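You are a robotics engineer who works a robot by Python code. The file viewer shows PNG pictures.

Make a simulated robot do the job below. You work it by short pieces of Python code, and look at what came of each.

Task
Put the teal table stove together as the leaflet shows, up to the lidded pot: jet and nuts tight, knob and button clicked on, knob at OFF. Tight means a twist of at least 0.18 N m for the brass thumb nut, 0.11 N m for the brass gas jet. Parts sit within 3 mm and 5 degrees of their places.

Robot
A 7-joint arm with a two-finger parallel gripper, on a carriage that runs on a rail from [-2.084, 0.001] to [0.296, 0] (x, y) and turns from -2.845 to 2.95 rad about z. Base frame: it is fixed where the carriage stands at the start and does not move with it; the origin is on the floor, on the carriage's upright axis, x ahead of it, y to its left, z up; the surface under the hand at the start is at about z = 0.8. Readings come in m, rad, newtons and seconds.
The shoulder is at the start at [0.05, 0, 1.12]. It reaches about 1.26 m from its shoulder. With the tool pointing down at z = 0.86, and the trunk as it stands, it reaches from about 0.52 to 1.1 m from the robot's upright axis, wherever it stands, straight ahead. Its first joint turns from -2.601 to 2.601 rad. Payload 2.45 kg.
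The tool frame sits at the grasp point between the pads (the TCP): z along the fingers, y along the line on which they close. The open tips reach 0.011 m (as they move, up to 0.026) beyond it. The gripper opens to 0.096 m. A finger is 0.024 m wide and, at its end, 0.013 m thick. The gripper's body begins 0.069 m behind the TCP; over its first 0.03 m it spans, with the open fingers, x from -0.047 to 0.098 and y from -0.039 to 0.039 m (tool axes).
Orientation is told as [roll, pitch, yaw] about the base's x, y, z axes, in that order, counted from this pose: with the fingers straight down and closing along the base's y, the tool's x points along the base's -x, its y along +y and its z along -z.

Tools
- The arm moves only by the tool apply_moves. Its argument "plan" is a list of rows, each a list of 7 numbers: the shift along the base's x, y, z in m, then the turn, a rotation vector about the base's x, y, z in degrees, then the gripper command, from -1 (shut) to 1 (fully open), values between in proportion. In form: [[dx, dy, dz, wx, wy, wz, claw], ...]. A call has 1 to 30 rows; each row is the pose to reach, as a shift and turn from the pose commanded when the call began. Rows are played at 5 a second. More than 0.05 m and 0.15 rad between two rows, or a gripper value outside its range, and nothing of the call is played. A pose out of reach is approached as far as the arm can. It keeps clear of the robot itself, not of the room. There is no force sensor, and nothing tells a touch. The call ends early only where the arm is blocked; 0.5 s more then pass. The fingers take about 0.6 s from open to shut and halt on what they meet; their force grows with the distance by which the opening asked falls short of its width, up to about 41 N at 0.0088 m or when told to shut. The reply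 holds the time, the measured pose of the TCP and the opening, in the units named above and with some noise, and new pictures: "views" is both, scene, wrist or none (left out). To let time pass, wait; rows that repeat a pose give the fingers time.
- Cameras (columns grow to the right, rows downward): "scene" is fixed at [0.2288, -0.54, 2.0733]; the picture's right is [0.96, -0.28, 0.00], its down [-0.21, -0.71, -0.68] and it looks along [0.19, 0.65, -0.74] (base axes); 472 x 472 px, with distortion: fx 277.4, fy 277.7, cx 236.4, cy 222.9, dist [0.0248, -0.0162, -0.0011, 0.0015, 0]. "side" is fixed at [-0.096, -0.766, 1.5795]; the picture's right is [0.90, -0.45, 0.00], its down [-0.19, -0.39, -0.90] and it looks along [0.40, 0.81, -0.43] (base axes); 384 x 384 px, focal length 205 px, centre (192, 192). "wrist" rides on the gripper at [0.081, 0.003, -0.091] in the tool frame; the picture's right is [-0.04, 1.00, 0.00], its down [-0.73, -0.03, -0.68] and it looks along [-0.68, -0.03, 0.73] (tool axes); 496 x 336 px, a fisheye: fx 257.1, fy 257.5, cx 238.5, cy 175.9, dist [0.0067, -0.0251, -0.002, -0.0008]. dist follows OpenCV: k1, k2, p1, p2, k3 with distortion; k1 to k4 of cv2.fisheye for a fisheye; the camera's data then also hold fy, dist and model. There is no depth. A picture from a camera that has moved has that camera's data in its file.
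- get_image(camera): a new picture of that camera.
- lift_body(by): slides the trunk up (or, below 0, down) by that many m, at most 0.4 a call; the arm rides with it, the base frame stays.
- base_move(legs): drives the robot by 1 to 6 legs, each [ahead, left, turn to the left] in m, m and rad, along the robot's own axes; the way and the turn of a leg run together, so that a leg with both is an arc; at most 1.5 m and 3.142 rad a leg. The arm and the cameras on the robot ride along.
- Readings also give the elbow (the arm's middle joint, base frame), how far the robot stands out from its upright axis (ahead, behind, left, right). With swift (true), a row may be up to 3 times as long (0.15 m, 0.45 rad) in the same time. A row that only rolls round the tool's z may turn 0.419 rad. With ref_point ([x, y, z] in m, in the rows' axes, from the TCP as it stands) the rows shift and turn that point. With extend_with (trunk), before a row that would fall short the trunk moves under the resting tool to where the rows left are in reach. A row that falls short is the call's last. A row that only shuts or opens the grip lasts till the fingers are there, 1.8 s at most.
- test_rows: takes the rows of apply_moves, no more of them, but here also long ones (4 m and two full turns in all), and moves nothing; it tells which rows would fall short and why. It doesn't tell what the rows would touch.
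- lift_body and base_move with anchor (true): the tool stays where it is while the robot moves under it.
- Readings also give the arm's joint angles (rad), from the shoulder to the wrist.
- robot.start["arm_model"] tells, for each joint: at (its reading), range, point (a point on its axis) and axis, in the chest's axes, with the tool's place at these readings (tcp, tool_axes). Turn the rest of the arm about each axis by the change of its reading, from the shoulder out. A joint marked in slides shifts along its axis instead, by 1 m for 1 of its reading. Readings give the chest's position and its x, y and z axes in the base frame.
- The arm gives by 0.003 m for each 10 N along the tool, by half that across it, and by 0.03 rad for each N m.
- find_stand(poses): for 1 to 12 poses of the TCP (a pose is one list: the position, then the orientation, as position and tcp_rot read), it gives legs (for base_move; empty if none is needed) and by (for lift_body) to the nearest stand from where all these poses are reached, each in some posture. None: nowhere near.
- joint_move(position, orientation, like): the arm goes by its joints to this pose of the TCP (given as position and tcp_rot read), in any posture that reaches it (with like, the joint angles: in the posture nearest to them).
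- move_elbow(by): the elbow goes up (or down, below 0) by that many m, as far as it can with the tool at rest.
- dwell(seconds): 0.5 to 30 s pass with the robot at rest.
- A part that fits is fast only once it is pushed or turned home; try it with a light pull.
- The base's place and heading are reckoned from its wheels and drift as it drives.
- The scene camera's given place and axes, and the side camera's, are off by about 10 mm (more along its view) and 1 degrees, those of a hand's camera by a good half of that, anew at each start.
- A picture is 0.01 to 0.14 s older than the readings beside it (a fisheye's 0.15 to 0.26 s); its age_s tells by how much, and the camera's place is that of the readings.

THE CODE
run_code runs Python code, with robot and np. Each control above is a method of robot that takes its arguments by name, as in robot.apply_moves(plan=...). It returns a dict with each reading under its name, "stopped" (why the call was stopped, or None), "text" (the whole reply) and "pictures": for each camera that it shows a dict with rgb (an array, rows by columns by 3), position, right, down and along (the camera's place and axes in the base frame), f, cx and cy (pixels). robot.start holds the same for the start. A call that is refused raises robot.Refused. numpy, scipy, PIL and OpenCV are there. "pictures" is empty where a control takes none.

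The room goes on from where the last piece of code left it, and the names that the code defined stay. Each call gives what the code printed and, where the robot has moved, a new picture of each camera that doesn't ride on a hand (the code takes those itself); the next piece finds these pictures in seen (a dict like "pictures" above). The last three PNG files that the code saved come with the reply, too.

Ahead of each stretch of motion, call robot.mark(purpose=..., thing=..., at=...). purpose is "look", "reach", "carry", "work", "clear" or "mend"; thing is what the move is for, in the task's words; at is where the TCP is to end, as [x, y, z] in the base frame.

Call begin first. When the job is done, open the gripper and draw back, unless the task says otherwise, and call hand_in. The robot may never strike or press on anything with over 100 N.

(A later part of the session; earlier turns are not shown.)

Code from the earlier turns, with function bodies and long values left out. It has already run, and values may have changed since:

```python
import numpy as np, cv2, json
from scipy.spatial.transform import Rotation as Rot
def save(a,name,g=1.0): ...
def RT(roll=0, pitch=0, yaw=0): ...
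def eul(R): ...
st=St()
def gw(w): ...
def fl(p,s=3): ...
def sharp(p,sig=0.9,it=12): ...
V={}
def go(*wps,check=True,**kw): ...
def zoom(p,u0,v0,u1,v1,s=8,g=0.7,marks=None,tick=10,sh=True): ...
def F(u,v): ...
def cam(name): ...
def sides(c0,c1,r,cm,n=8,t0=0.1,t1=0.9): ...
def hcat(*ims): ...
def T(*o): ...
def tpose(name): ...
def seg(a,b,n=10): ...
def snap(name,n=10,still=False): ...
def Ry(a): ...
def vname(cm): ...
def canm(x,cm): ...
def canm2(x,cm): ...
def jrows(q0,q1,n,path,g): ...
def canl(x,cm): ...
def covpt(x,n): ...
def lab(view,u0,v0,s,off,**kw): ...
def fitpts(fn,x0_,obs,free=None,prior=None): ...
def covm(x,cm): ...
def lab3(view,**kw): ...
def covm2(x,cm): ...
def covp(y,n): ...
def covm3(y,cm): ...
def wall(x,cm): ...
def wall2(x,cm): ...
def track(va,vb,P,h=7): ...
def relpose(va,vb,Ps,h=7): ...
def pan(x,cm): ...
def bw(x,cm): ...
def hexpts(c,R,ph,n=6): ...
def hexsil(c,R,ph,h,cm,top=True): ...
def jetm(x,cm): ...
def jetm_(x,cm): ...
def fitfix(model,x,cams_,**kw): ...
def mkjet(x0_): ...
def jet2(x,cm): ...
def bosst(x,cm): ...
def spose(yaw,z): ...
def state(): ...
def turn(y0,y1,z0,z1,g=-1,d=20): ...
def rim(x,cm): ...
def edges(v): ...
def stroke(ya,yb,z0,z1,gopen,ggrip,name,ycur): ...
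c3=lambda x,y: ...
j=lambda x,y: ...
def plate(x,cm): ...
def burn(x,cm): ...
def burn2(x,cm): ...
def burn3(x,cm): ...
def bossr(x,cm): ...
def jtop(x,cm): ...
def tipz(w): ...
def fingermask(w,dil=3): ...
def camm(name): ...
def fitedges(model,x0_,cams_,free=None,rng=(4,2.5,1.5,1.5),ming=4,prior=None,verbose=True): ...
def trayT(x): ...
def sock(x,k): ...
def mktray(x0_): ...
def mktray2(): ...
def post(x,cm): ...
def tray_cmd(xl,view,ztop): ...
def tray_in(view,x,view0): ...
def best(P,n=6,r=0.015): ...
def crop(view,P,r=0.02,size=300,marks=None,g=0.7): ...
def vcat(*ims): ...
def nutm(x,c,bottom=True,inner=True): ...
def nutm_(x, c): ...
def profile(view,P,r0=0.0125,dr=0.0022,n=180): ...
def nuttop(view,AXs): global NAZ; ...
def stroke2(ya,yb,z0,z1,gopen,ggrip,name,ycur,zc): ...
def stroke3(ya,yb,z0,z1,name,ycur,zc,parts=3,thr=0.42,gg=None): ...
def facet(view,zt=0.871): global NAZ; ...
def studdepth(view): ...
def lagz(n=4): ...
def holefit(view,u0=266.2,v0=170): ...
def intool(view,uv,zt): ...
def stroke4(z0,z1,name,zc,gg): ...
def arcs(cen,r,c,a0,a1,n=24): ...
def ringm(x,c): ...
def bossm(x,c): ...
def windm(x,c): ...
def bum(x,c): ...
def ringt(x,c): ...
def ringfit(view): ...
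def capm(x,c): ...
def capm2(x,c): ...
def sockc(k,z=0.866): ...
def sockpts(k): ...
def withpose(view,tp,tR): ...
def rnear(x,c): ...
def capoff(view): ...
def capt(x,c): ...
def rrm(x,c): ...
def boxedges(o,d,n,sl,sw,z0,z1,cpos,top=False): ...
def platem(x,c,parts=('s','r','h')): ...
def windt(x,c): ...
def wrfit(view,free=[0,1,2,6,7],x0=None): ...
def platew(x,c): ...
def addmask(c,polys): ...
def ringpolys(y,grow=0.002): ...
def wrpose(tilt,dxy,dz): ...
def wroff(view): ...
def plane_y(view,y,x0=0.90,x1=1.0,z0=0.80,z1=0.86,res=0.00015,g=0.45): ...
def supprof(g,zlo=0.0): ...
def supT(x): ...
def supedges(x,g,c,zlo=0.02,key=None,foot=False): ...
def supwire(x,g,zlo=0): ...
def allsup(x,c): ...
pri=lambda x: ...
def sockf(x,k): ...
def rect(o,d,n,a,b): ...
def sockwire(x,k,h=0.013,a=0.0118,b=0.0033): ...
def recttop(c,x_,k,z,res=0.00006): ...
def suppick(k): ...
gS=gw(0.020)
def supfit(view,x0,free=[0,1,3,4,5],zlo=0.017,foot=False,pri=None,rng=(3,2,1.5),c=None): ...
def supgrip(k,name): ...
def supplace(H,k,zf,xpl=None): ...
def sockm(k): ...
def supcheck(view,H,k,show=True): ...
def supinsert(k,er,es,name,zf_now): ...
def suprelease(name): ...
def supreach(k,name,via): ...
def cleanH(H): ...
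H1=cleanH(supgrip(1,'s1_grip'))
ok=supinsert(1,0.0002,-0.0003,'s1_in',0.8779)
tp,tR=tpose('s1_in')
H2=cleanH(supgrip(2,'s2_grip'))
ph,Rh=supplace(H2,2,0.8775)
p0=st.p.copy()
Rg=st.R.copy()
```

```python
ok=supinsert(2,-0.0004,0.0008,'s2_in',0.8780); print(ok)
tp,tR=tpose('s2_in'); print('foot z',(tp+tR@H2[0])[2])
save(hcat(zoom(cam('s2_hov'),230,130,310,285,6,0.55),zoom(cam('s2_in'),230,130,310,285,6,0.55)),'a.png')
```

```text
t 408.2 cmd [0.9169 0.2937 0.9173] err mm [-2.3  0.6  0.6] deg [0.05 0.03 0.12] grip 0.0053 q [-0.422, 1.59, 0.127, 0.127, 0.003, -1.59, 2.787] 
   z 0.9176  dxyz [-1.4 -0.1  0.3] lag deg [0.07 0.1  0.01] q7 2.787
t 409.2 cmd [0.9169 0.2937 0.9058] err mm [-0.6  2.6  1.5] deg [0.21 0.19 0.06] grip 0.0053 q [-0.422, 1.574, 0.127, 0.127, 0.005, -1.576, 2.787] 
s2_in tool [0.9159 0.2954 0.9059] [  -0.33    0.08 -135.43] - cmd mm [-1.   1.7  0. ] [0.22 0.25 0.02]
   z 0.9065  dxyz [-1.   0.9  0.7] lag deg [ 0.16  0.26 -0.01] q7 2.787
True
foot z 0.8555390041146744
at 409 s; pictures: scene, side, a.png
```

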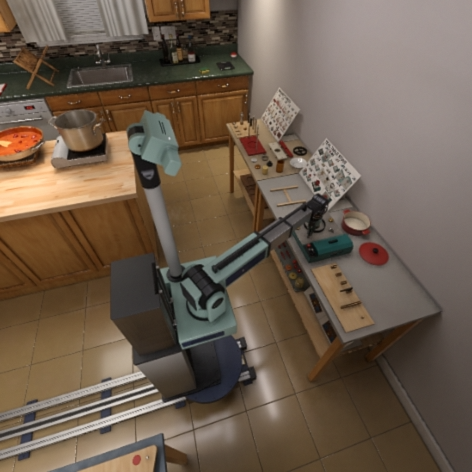

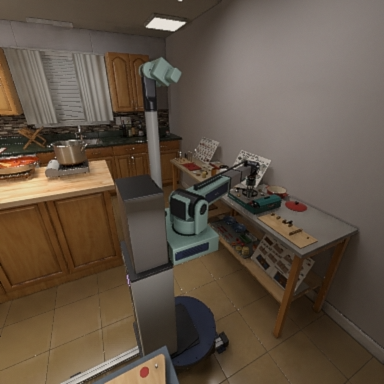

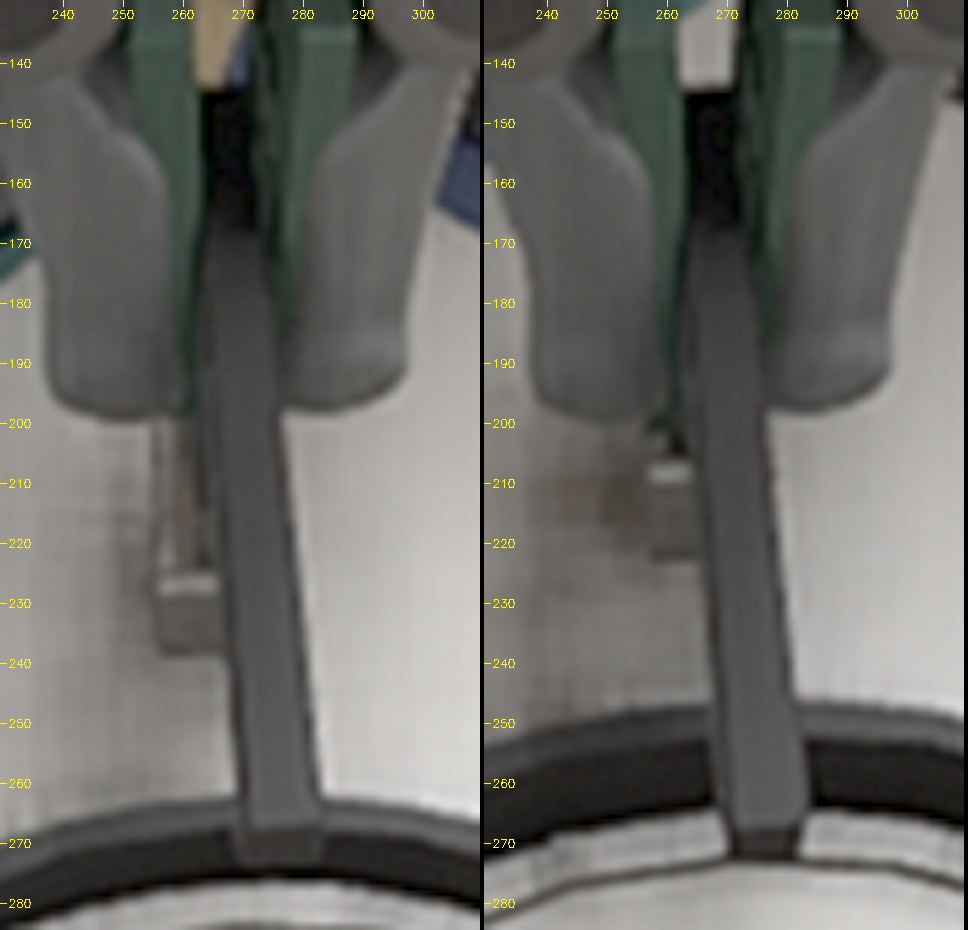

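```python
suprelease('s2_done')
e=supreach(3,'s3_pre',[([0.923,0.255,0.947],RT(0,0,-119),gS),([0.96,0.015,0.94],RT(0,-1.5,-22),gS)])
save(fl(sharp(V['s2_done'])),'a.png',0.6)
save(zoom(cam('s3_pre'),130,60,400,336,3,0.55,tick=50),'b.png')
```

```text
t 410.0 cmd [0.9169 0.2937 0.9058] err mm [-0.1 -0.7  0.3] deg [0.21 0.19 0.06] grip 0.0163 q [-0.419, 1.574, 0.127, 0.127, 0.005, -1.574, 2.786] 
t 411.1 cmd [0.9169 0.2937 0.9398] err mm [-0.6  1.6 -0.9] deg [0.13 0.11 0.06] grip 0.0186 q [-0.422, 1.62, 0.127, 0.127, 0.005, -1.62, 2.787] 
s2_done tool [0.916  0.2948 0.9387] [  -0.21    0.12 -135.44] - cmd mm [-0.9  1.1 -1.1] [0.16 0.14 0.02]
t 416.1 cmd [ 0.9684 -0.0565  0.8556] err mm [ 0.2  1.2 -1.2] deg [-0.17 -0.16  0.14] grip 0.0193 q [0.08, 1.499, 0.12, 0.12, 0.002, -1.463, -0.077] 
s3_pre tool [ 0.9689 -0.055   0.854 ] [-0.12 -2.08 -0.13] - cmd mm [ 0.5  1.4 -1.6] [-0.12 -0.18  0.06]
   z 0.8540  dxyz [ 0.4  0.8 -1.6] lag deg [-0.09 -0.17  0.05] q7 -0.077
grip point in tool mm [ 0.4 -0.2 -0.9]
at 417 s; pictures: scene, side, a.png, b.png
```

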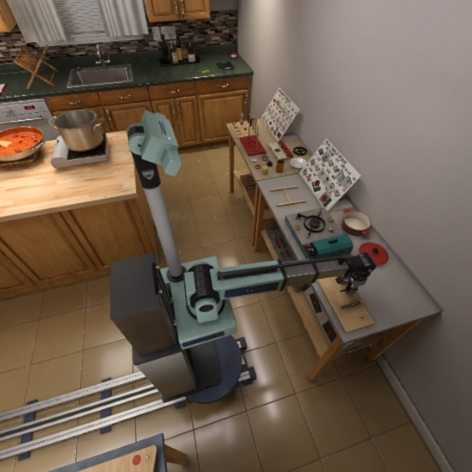

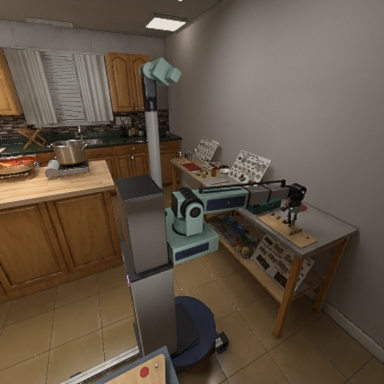

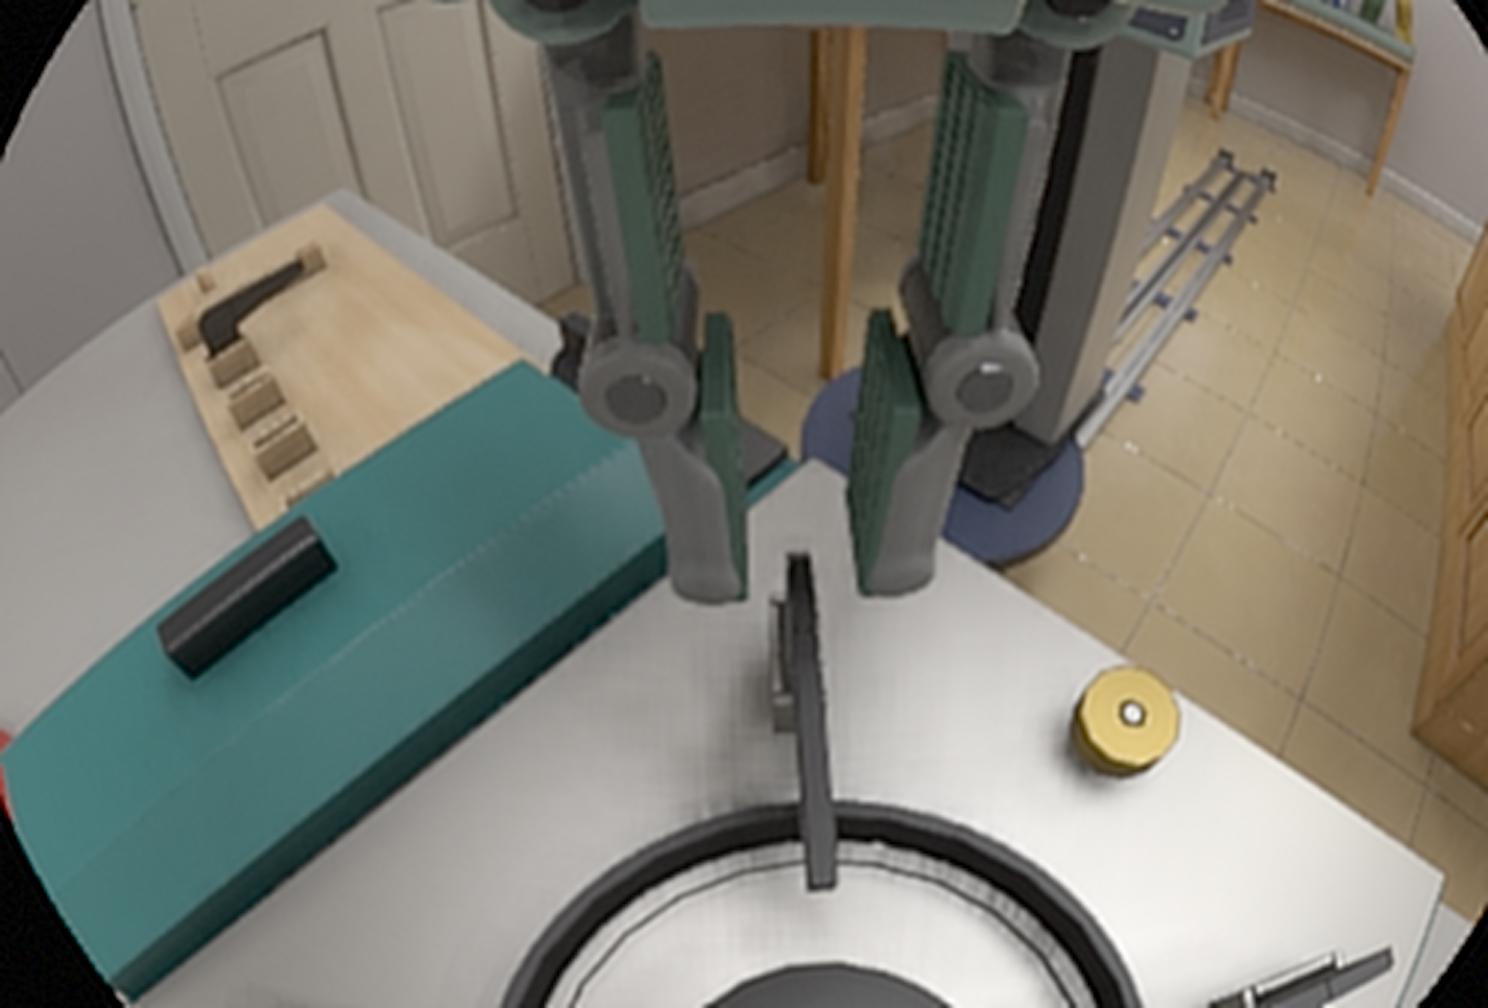

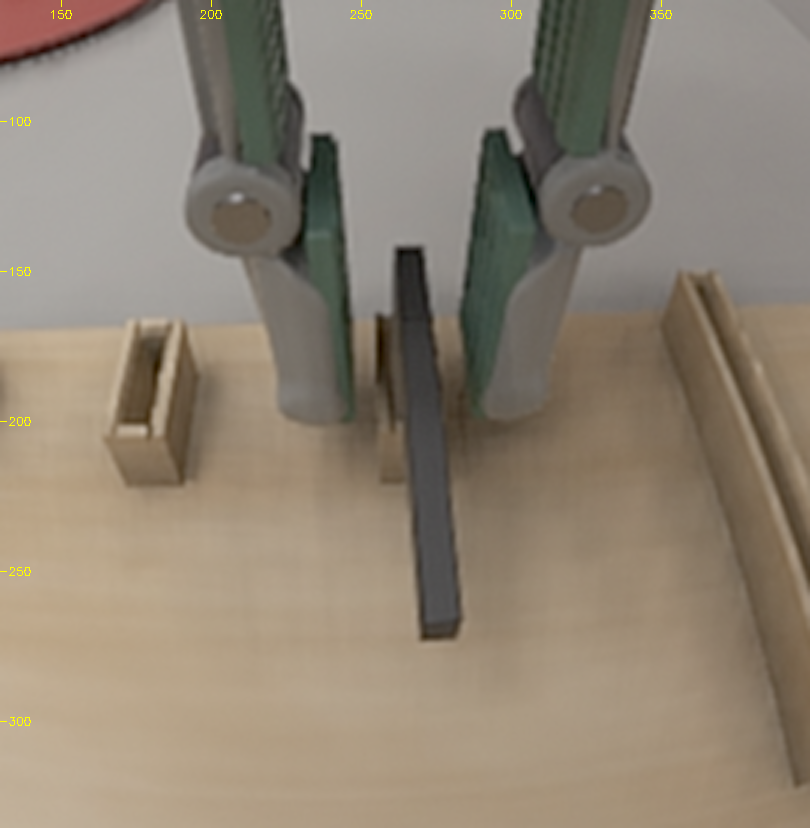

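```python
H3=cleanH(supgrip(3,'s3_grip'))
ph,Rh=supplace(H3,3,0.8775); ph[:2]+=[0.0,-0.0006]; print(ph,eul(Rh))
robot.mark(purpose='carry',thing='pot support',at=[float(ph[0]),float(ph[1]),0.904])
p0=st.p.copy(); Rg=st.R.copy()
go((p0+[-0.0008,0,0.024],Rg,-1,0.012),(p0+[0.004,0.025,0.068],RT(0,-1.5,-5),-1),([0.997,0.075,0.966],RT(0,-1,-17),-1),([1.044,0.252,0.968],RT(0,0,-41),-1),([ph[0]-0.001,ph[1]-0.004,0.955],Rh,-1),(ph,Rh,-1,0.009),ang=0.145)
snap('s3_hov',still=True); state()
save(fl(sharp(V['s3_hov'])),'a.png',0.6)
e,e0=supcheck('s3_hov',H3,3)
```

```text
t 417.4 cmd [ 0.9684 -0.0565  0.8556] err mm [ 0.1  1.1 -1.2] deg [-0.17 -0.16  0.14] grip 0.0052 q [0.08, 1.499, 0.12, 0.12, 0.002, -1.463, -0.077] 
s3_grip tool [ 0.9689 -0.055   0.854 ] [-0.12 -2.08 -0.13] - cmd mm [ 0.5  1.4 -1.6] [-0.12 -0.18  0.06]
foot in tool [-1.5 -0.8 48.1] rot vs ideal [-0.03  0.13 -0.8 ] w 0.0052
[1.055  0.2926 0.9256] [  0.      -0.1345 -45.4536]
t 421.7 cmd [1.055  0.2926 0.9256] err mm [-0.1  1.7  0. ] deg [-0.06  0.34  0.13] grip 0.0052 q [-0.354, 1.599, 0.192, 0.192, -0.002, -1.604, 1.147] 
s3_hov tool [1.0551 0.2935 0.9256] [ -0.32   0.06 -45.34] - cmd mm [0.2 0.9 0. ] [-0.08  0.36  0.12]
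   z 0.9257  dxyz [0.4 0.2 0.1] lag deg [-0.1   0.32  0.05] q7 1.147
slip in hand (radial, side) mm [-1.74  0.14] yaw 0.04
socket seen - expected (radial, side) mm [-0.63  1.2 ]
socket - foot (radial, side) mm [-0.37  1.14] by readings [ 0.26 -0.06] foot z 0.8775
at 422 s; pictures: scene, side, a.png, b.png
```

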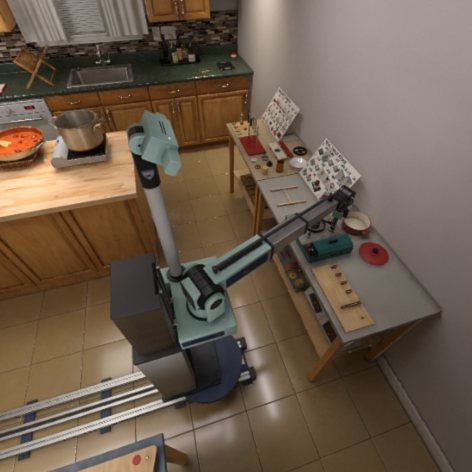

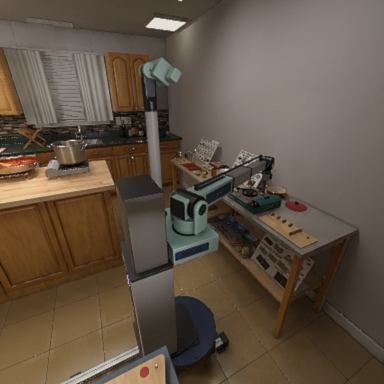

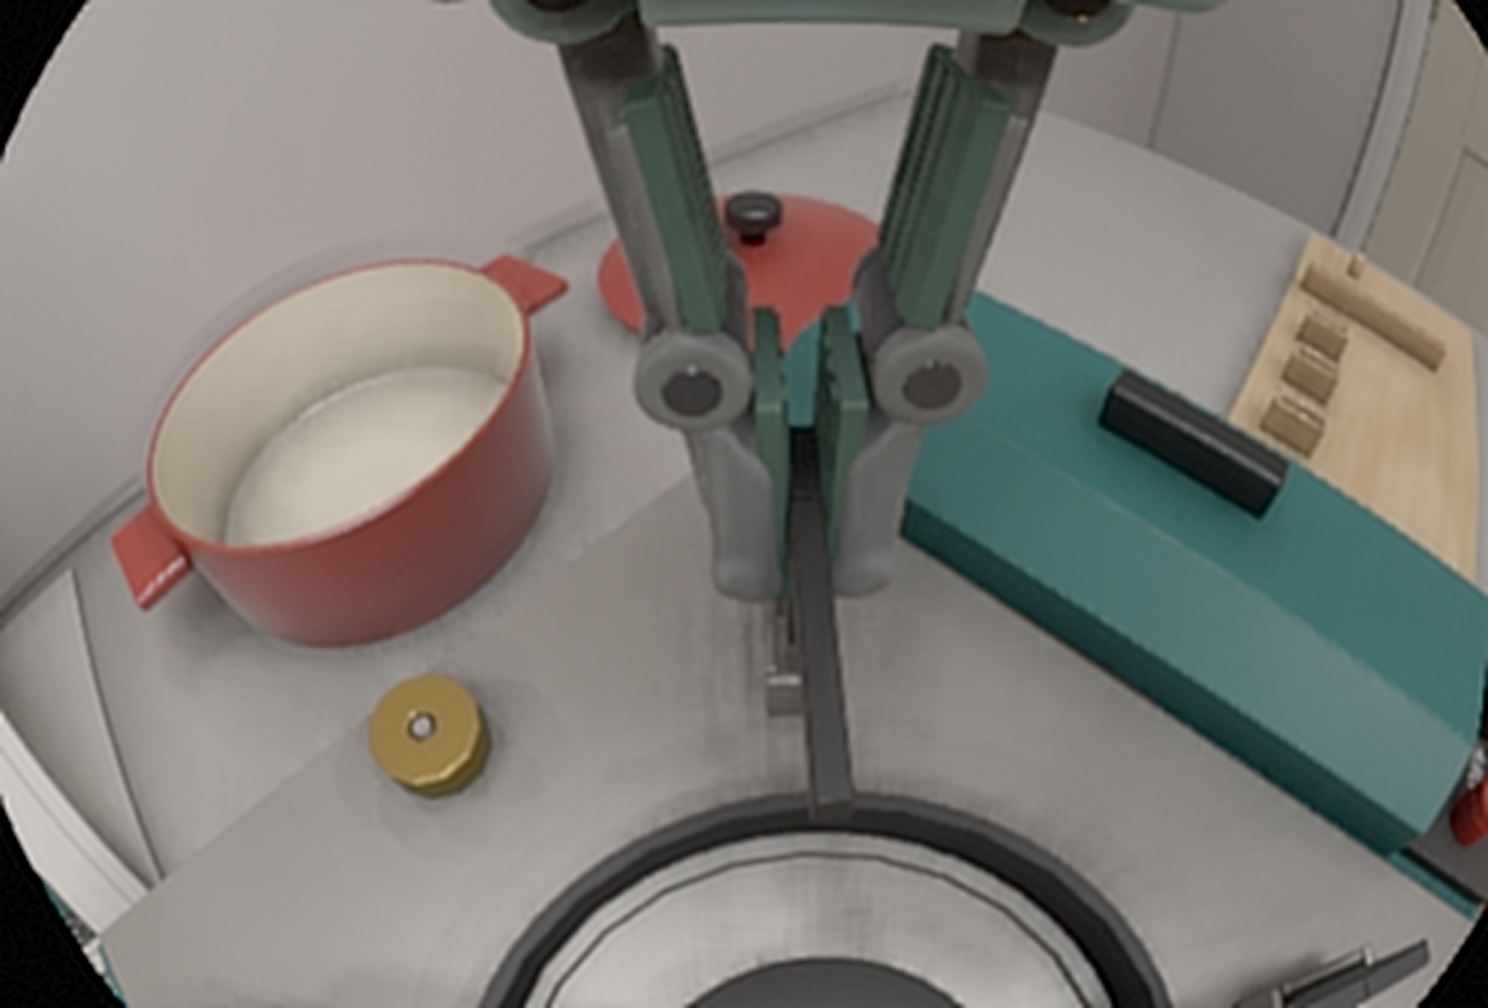

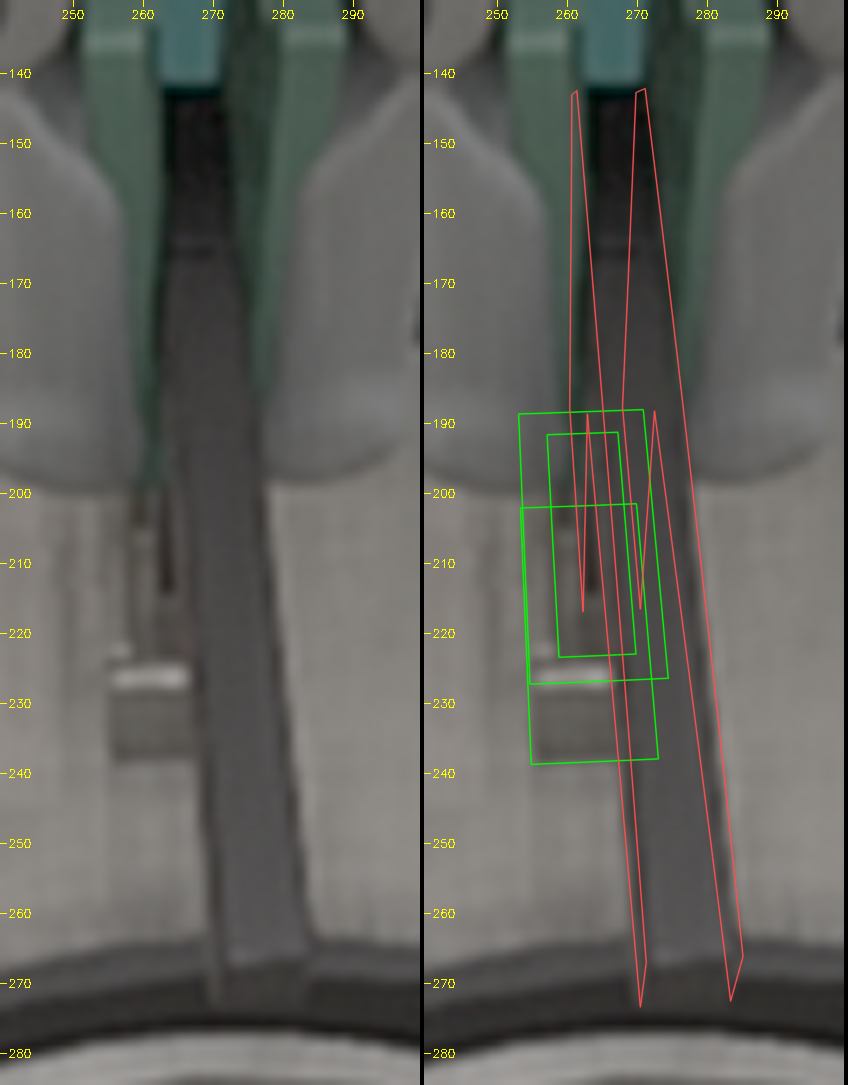

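```python
ok=supinsert(3,-0.0002,0.0010,'s3_in',0.8775); print(ok)
tp,tR=tpose('s3_in'); print('foot z',(tp+tR@H3[0])[2])
save(hcat(zoom(cam('s3_hov'),230,130,310,285,6,0.55),zoom(cam('s3_in'),230,130,310,285,6,0.55)),'a.png')
def potm(x,c):
    cx,cy,zt,ro,ri,rb,zb=x[:7]
    return [arcs([cx,cy,zt],ro,c,115,245,40),arcs([cx,cy,zt],ri,c,-60,60,40),arcs([cx,cy,zt],ri,c,120,240,40),arcs([cx,cy,zb],rb,c,-55,55,30)]+[l for l in sides([cx,cy,zb],[cx,cy,zt],ro,c,10,0.15,0.6)]
T(('s3_hov',F(113,135)),('s0_hov',F(452,154)),('n1_f1',F(117,122)),('wr_done',F(238,56)))
vs=['s3_hov','s0_hov','n1_f1','nf_1','tr_seat','cap_hov','wr_hov']
xpot=fitedges(potm,[1.238,0.322,0.872,0.073,0.070,0.072,0.80],[camm(v) for v in vs],rng=(7,5,4,3,2,1.5),ming=3)
ims=[crop(v,[xpot[0],xpot[1],0.84],r=0.1,size=700,marks=potm(xpot,cam(v))) for v in ['s3_hov','s0_hov','n1_f1','wr_hov']]
save(vcat(hcat(*ims[:2]),hcat(*ims[2:])),'b.png')
```

```text
t 423.3 cmd [1.0555 0.2935 0.9156] err mm [-0.4  1.5 -0.4] deg [-0.06  0.34  0.13] grip 0.0052 q [-0.356, 1.585, 0.192, 0.192, -0.002, -1.59, 1.147] 
   z 0.9155  dxyz [-0.3  0.6 -0.1] lag deg [-0.1   0.32  0.13] q7 1.147
t 424.3 cmd [1.0555 0.2935 0.9041] err mm [-0.2  0.3 -0.7] deg [-0.1   0.46  0.13] grip 0.0052 q [-0.354, 1.573, 0.192, 0.192, 0.0, -1.58, 1.147] 
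s3_in tool [1.0556 0.2937 0.9044] [ -0.39   0.15 -45.38] - cmd mm [0.1 0.2 0.3] [-0.07  0.48  0.08]
   z 0.9047  dxyz [-0.1 -0.6  0.6] lag deg [-0.06  0.46  0.05] q7 1.147
True
foot z 0.8563428682246008
[1.2397 0.3251 0.8495] [[0.3, 1.5], [1.7, -1.4], [1.4, 4.4], [0.7, -2.1]]
fit [1.2419 0.3266 0.8595 0.0742 0.0745 0.0739 0.8036] med res px 0.23 n 849
at 424 s; pictures: scene, side, a.png, b.png
```

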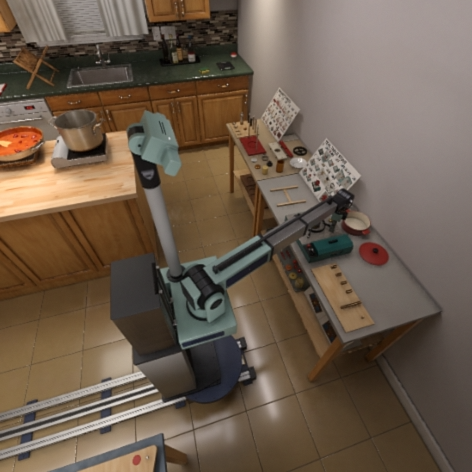

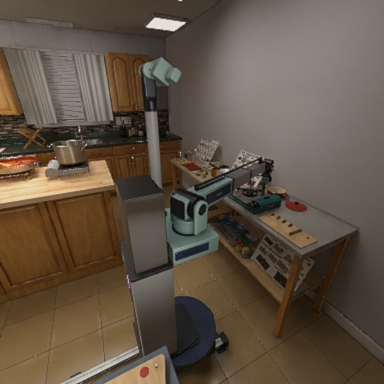

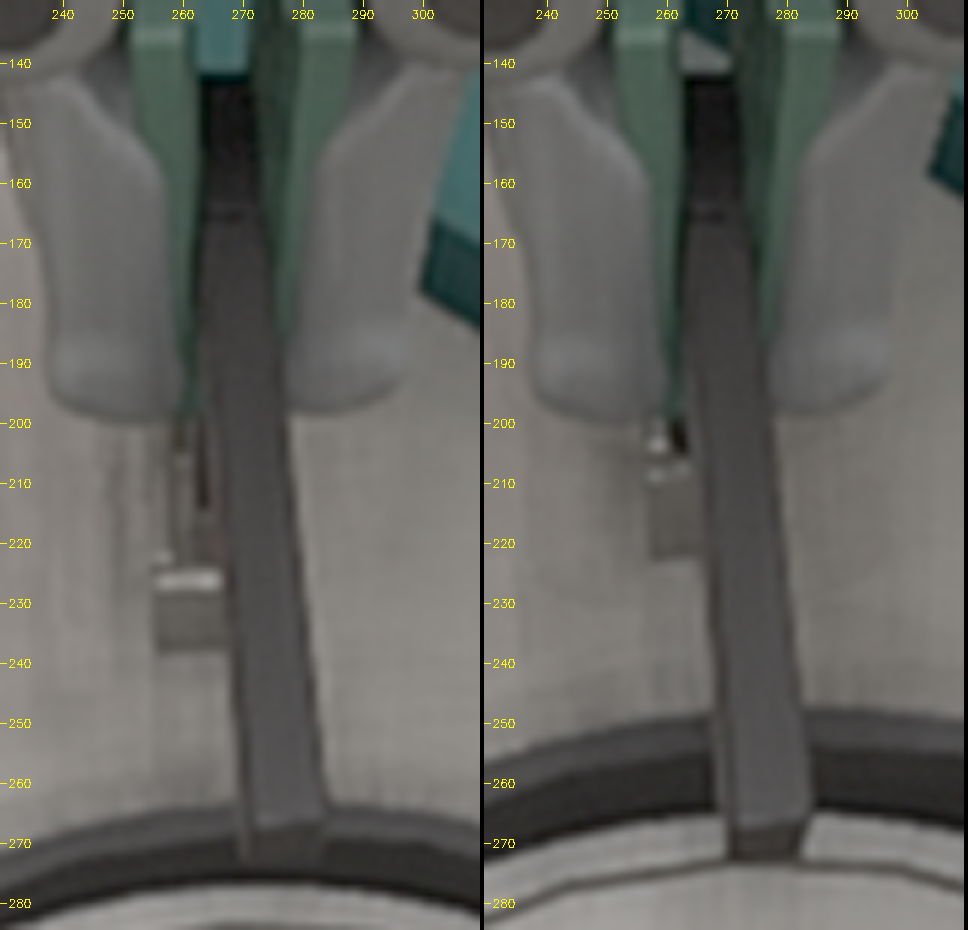

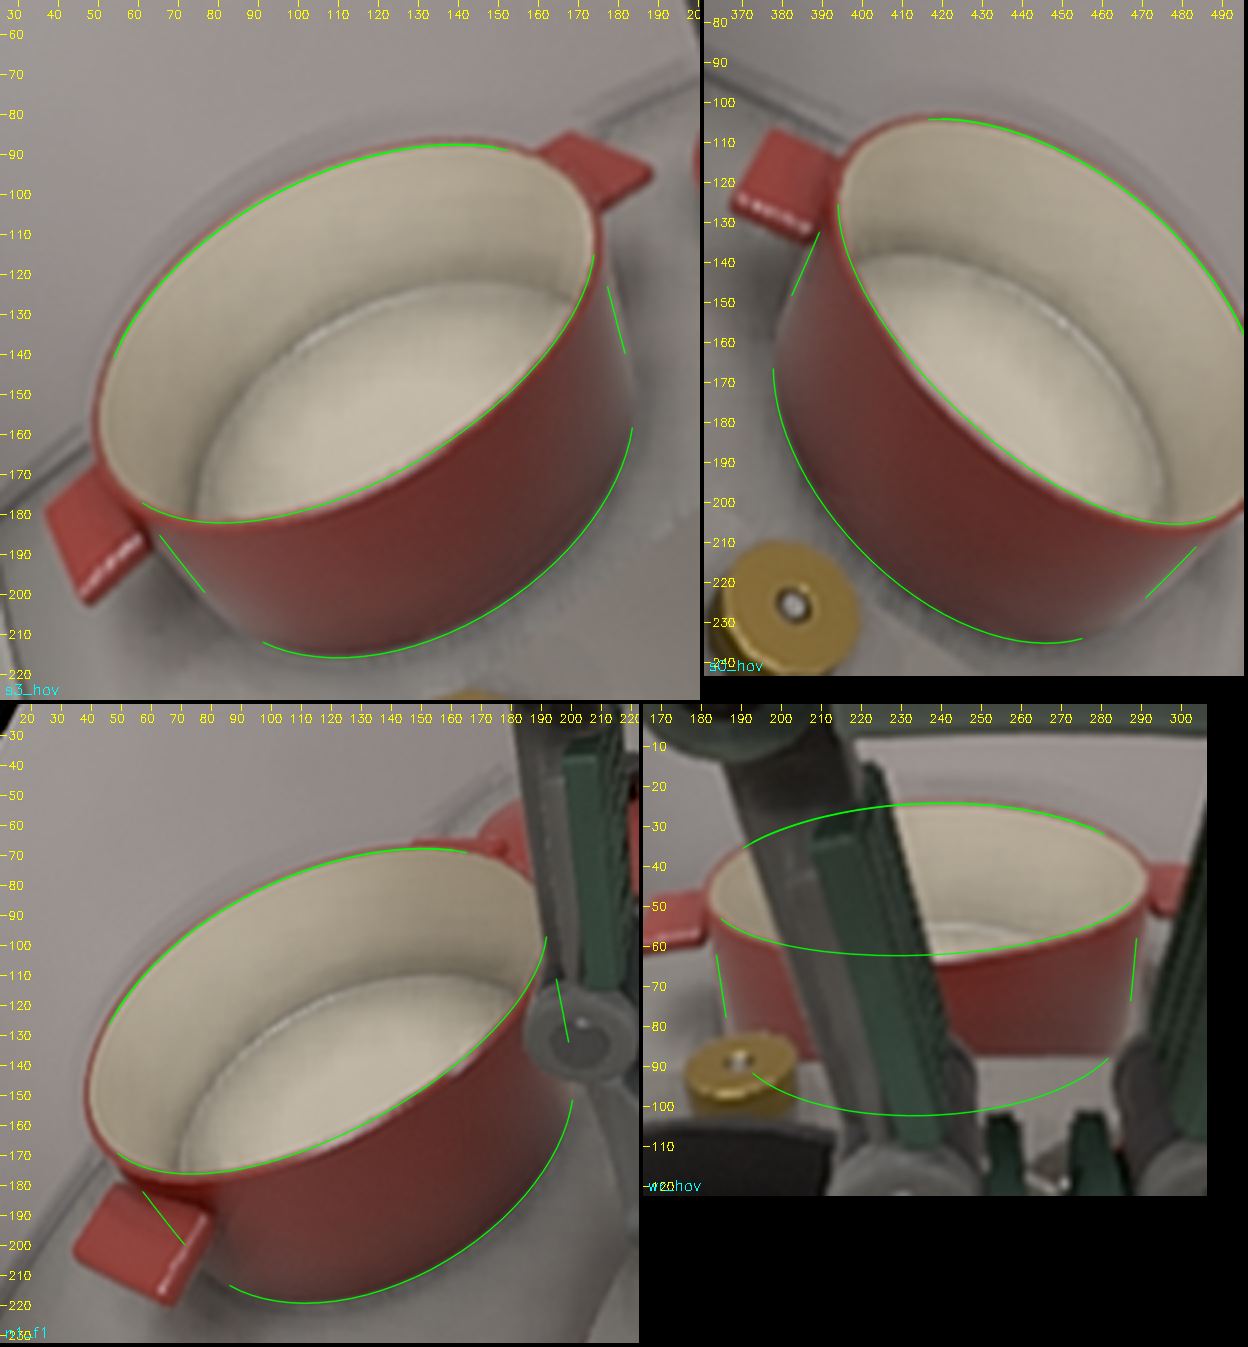

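```python
def redcam(view,c=None):
    c=dict(camm(view) if c is None else c); a=c['rgb'].astype(np.float32); r=(a[...,0]-a[...,1])/(a.sum(-1)+10)*500
    c['rgb']=np.repeat(r[...,None],3,-1); return c
PH={}
def potm2(x,c):
    cx,cy,zt,rx,ry,yaw,ro,ri,rb,H,hl,hw,hz,ht=x[:14]; o=np.array([cx,cy,zt]); R=Rot.from_rotvec([rx,ry,0]).as_matrix()
    L=[arcs(o,ro,c,115,245,40),arcs(o,ri,c,-60,60,40),arcs(o,ri,c,120,240,40),arcs(o-[0,0,H],rb,c,-45,45,24)]
    key=tuple(np.round(c['position'],3))
    for s in (1,-1):
        d=s*np.array([-np.sin(yaw),np.cos(yaw),0]); n=np.array([d[1],-d[0],0]); top_=o-[0,0,hz]; dn=np.array([0,0,ht])
        vis=PH.setdefault((key,s),[(c['position']-(top_+d*hl))@d>0,(c['position']-(top_+n*hw))@n>0,(c['position']-(top_-n*hw))@-n>0])
        L.append(seg(top_+d*hl+n*hw*.75,top_+d*hl-n*hw*.75,10)-dn*vis[0])
        for j,sg in ((1,1),(2,-1)): L.append(seg(top_+d*(hl-0.004)+n*hw*sg,top_+d*(hl-0.013)+n*hw*sg,6)-dn*vis[j])
    return [o+(l-o)@R.T for l in L]
A_=T(('s3_hov',F(36.5,180)),('s0_hov',F(378,107)),('n1_f1',F(34,200))); B_=T(('s3_hov',F(47,200)),('s0_hov',F(367,125)),('n1_f1',F(63,215)))
vs=['s3_hov','s3_in','s0_hov','n1_f1','nf_1','tr_seat','cap_hov','wr_hov']
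xP=np.array([1.2419,0.3266,0.8595,0,0,np.radians(-8),0.076,0.0738,0.074,0.056,0.098,0.017,0.006,0.006])
m=(A_+B_)/2-xP[:3]; print(np.degrees(np.arctan2(m[1],m[0]))-90,np.hypot(m[0],m[1]),np.linalg.norm(A_-B_)/2)
xP[5]=np.arctan2(m[1],m[0])-np.pi/2; xP[10]=np.hypot(m[0],m[1]); xP[11]=np.linalg.norm(A_-B_)/2; xP[12]=-m[2]
xP=fitedges(potm2,xP,[redcam(v) for v in vs],free=[0,1,2,5,6,7,8,9,10,11,12,13],rng=(2,1.5,1.2),ming=3); print(np.degrees(xP[5]))
ims=[crop(v,[xpot[0],xpot[1],0.84],r=0.1,size=700,marks=potm2(xP,cam(v))) for v in ['s3_hov','s0_hov','n1_f1','tr_seat']]
save(vcat(hcat(*ims[:2]),hcat(*ims[2:])),'b.png')
```

```text
[1.249  0.4263 0.8526] [[-0.4, 0.6], [0.5, 0.7], [-0.7, -0.6]]
[1.2133 0.4229 0.8488] [[0.2, -0.4], [-1.3, 0.8], [-0.9, -1.7]]
6.251445193467177 0.09857626761125139 0.017999867820124766
fit [1.2426 0.3259 0.8582 0.     0.     0.0974 0.0833 0.0748 0.0737 0.0549 0.1    0.0213 0.0086 0.0036] med res px 0.32 n 1137
5.582230850011664
at 424 s; pictures: b.png
```

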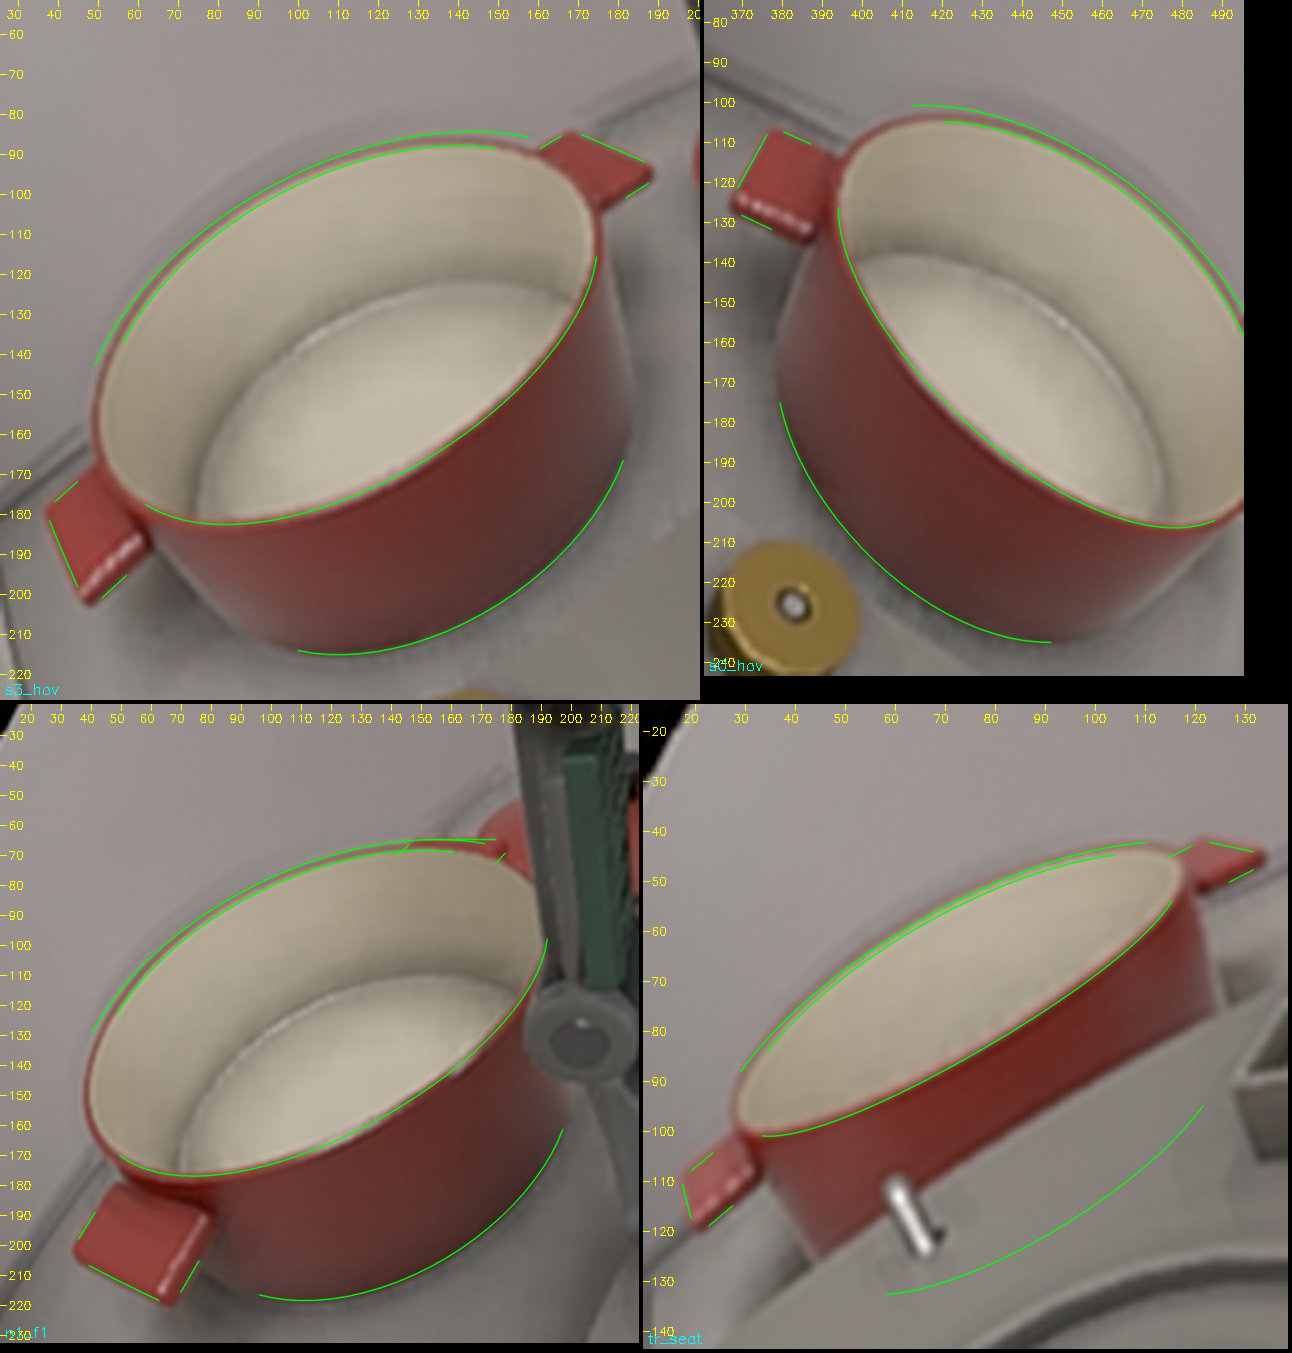

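```python
suprelease('s3_done')
PC=np.array([1.2422,0.3263,0.859]); pyaw=5.6; psi=np.radians(225+pyaw); Rg=RT(0,0,-45+pyaw); gP=gw(0.024)
pg=np.r_[PC[:2]+0.0743*np.array([np.cos(psi),np.sin(psi)]),0.8540]+[0.0003,-0.0006,0]
robot.mark(purpose='reach',thing='pot',at=list(map(float,pg)))
go(([1.09,0.287,0.942],RT(0,0,-44),gP),([1.18,0.271,0.93],Rg,gP),([pg[0],pg[1],0.902],Rg,gP,0.03),(pg,Rg,gP,0.014))
snap('pot_pre',still=True); state()
save(fl(sharp(V['s3_done'])),'a.png',0.6)
save(fl(sharp(V['pot_pre'])),'b.png',0.7)
```

```text
t 425.3 cmd [1.0555 0.2935 0.9041] err mm [-0.4  1.   0.1] deg [-0.03 -0.03  0.13] grip 0.0161 q [-0.356, 1.571, 0.192, 0.192, -0.003, -1.573, 1.148] 
t 426.5 cmd [1.0555 0.2935 0.9381] err mm [-1.1  0.1 -1.3] deg [-0.03 -0.03  0.13] grip 0.018 q [-0.356, 1.611, 0.192, 0.192, -0.003, -1.611, 1.148] 
s3_done tool [1.0552 0.2942 0.9369] [ -0.02  -0.14 -45.32] - cmd mm [-0.3  0.7 -1.2] [-0.02  0.01  0.14]
t 429.1 cmd [1.1953 0.2683 0.854 ] err mm [-0.3  1.1 -0.6] deg [-0.13  0.11 -0.25] grip 0.0238 q [-0.281, 1.52, 0.255, 0.255, -0.002, -1.524, 0.974] 
pot_pre tool [1.1954 0.2683 0.854 ] [ -0.22   0.04 -39.72] - cmd mm [0.1 0.1 0. ] [-0.14  0.17 -0.32]
   z 0.8541  dxyz [ 0.3 -0.9  0.1] lag deg [-0.15  0.17 -0.36] q7 0.974
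at 430 s; pictures: scene, side, a.png, b.png
```

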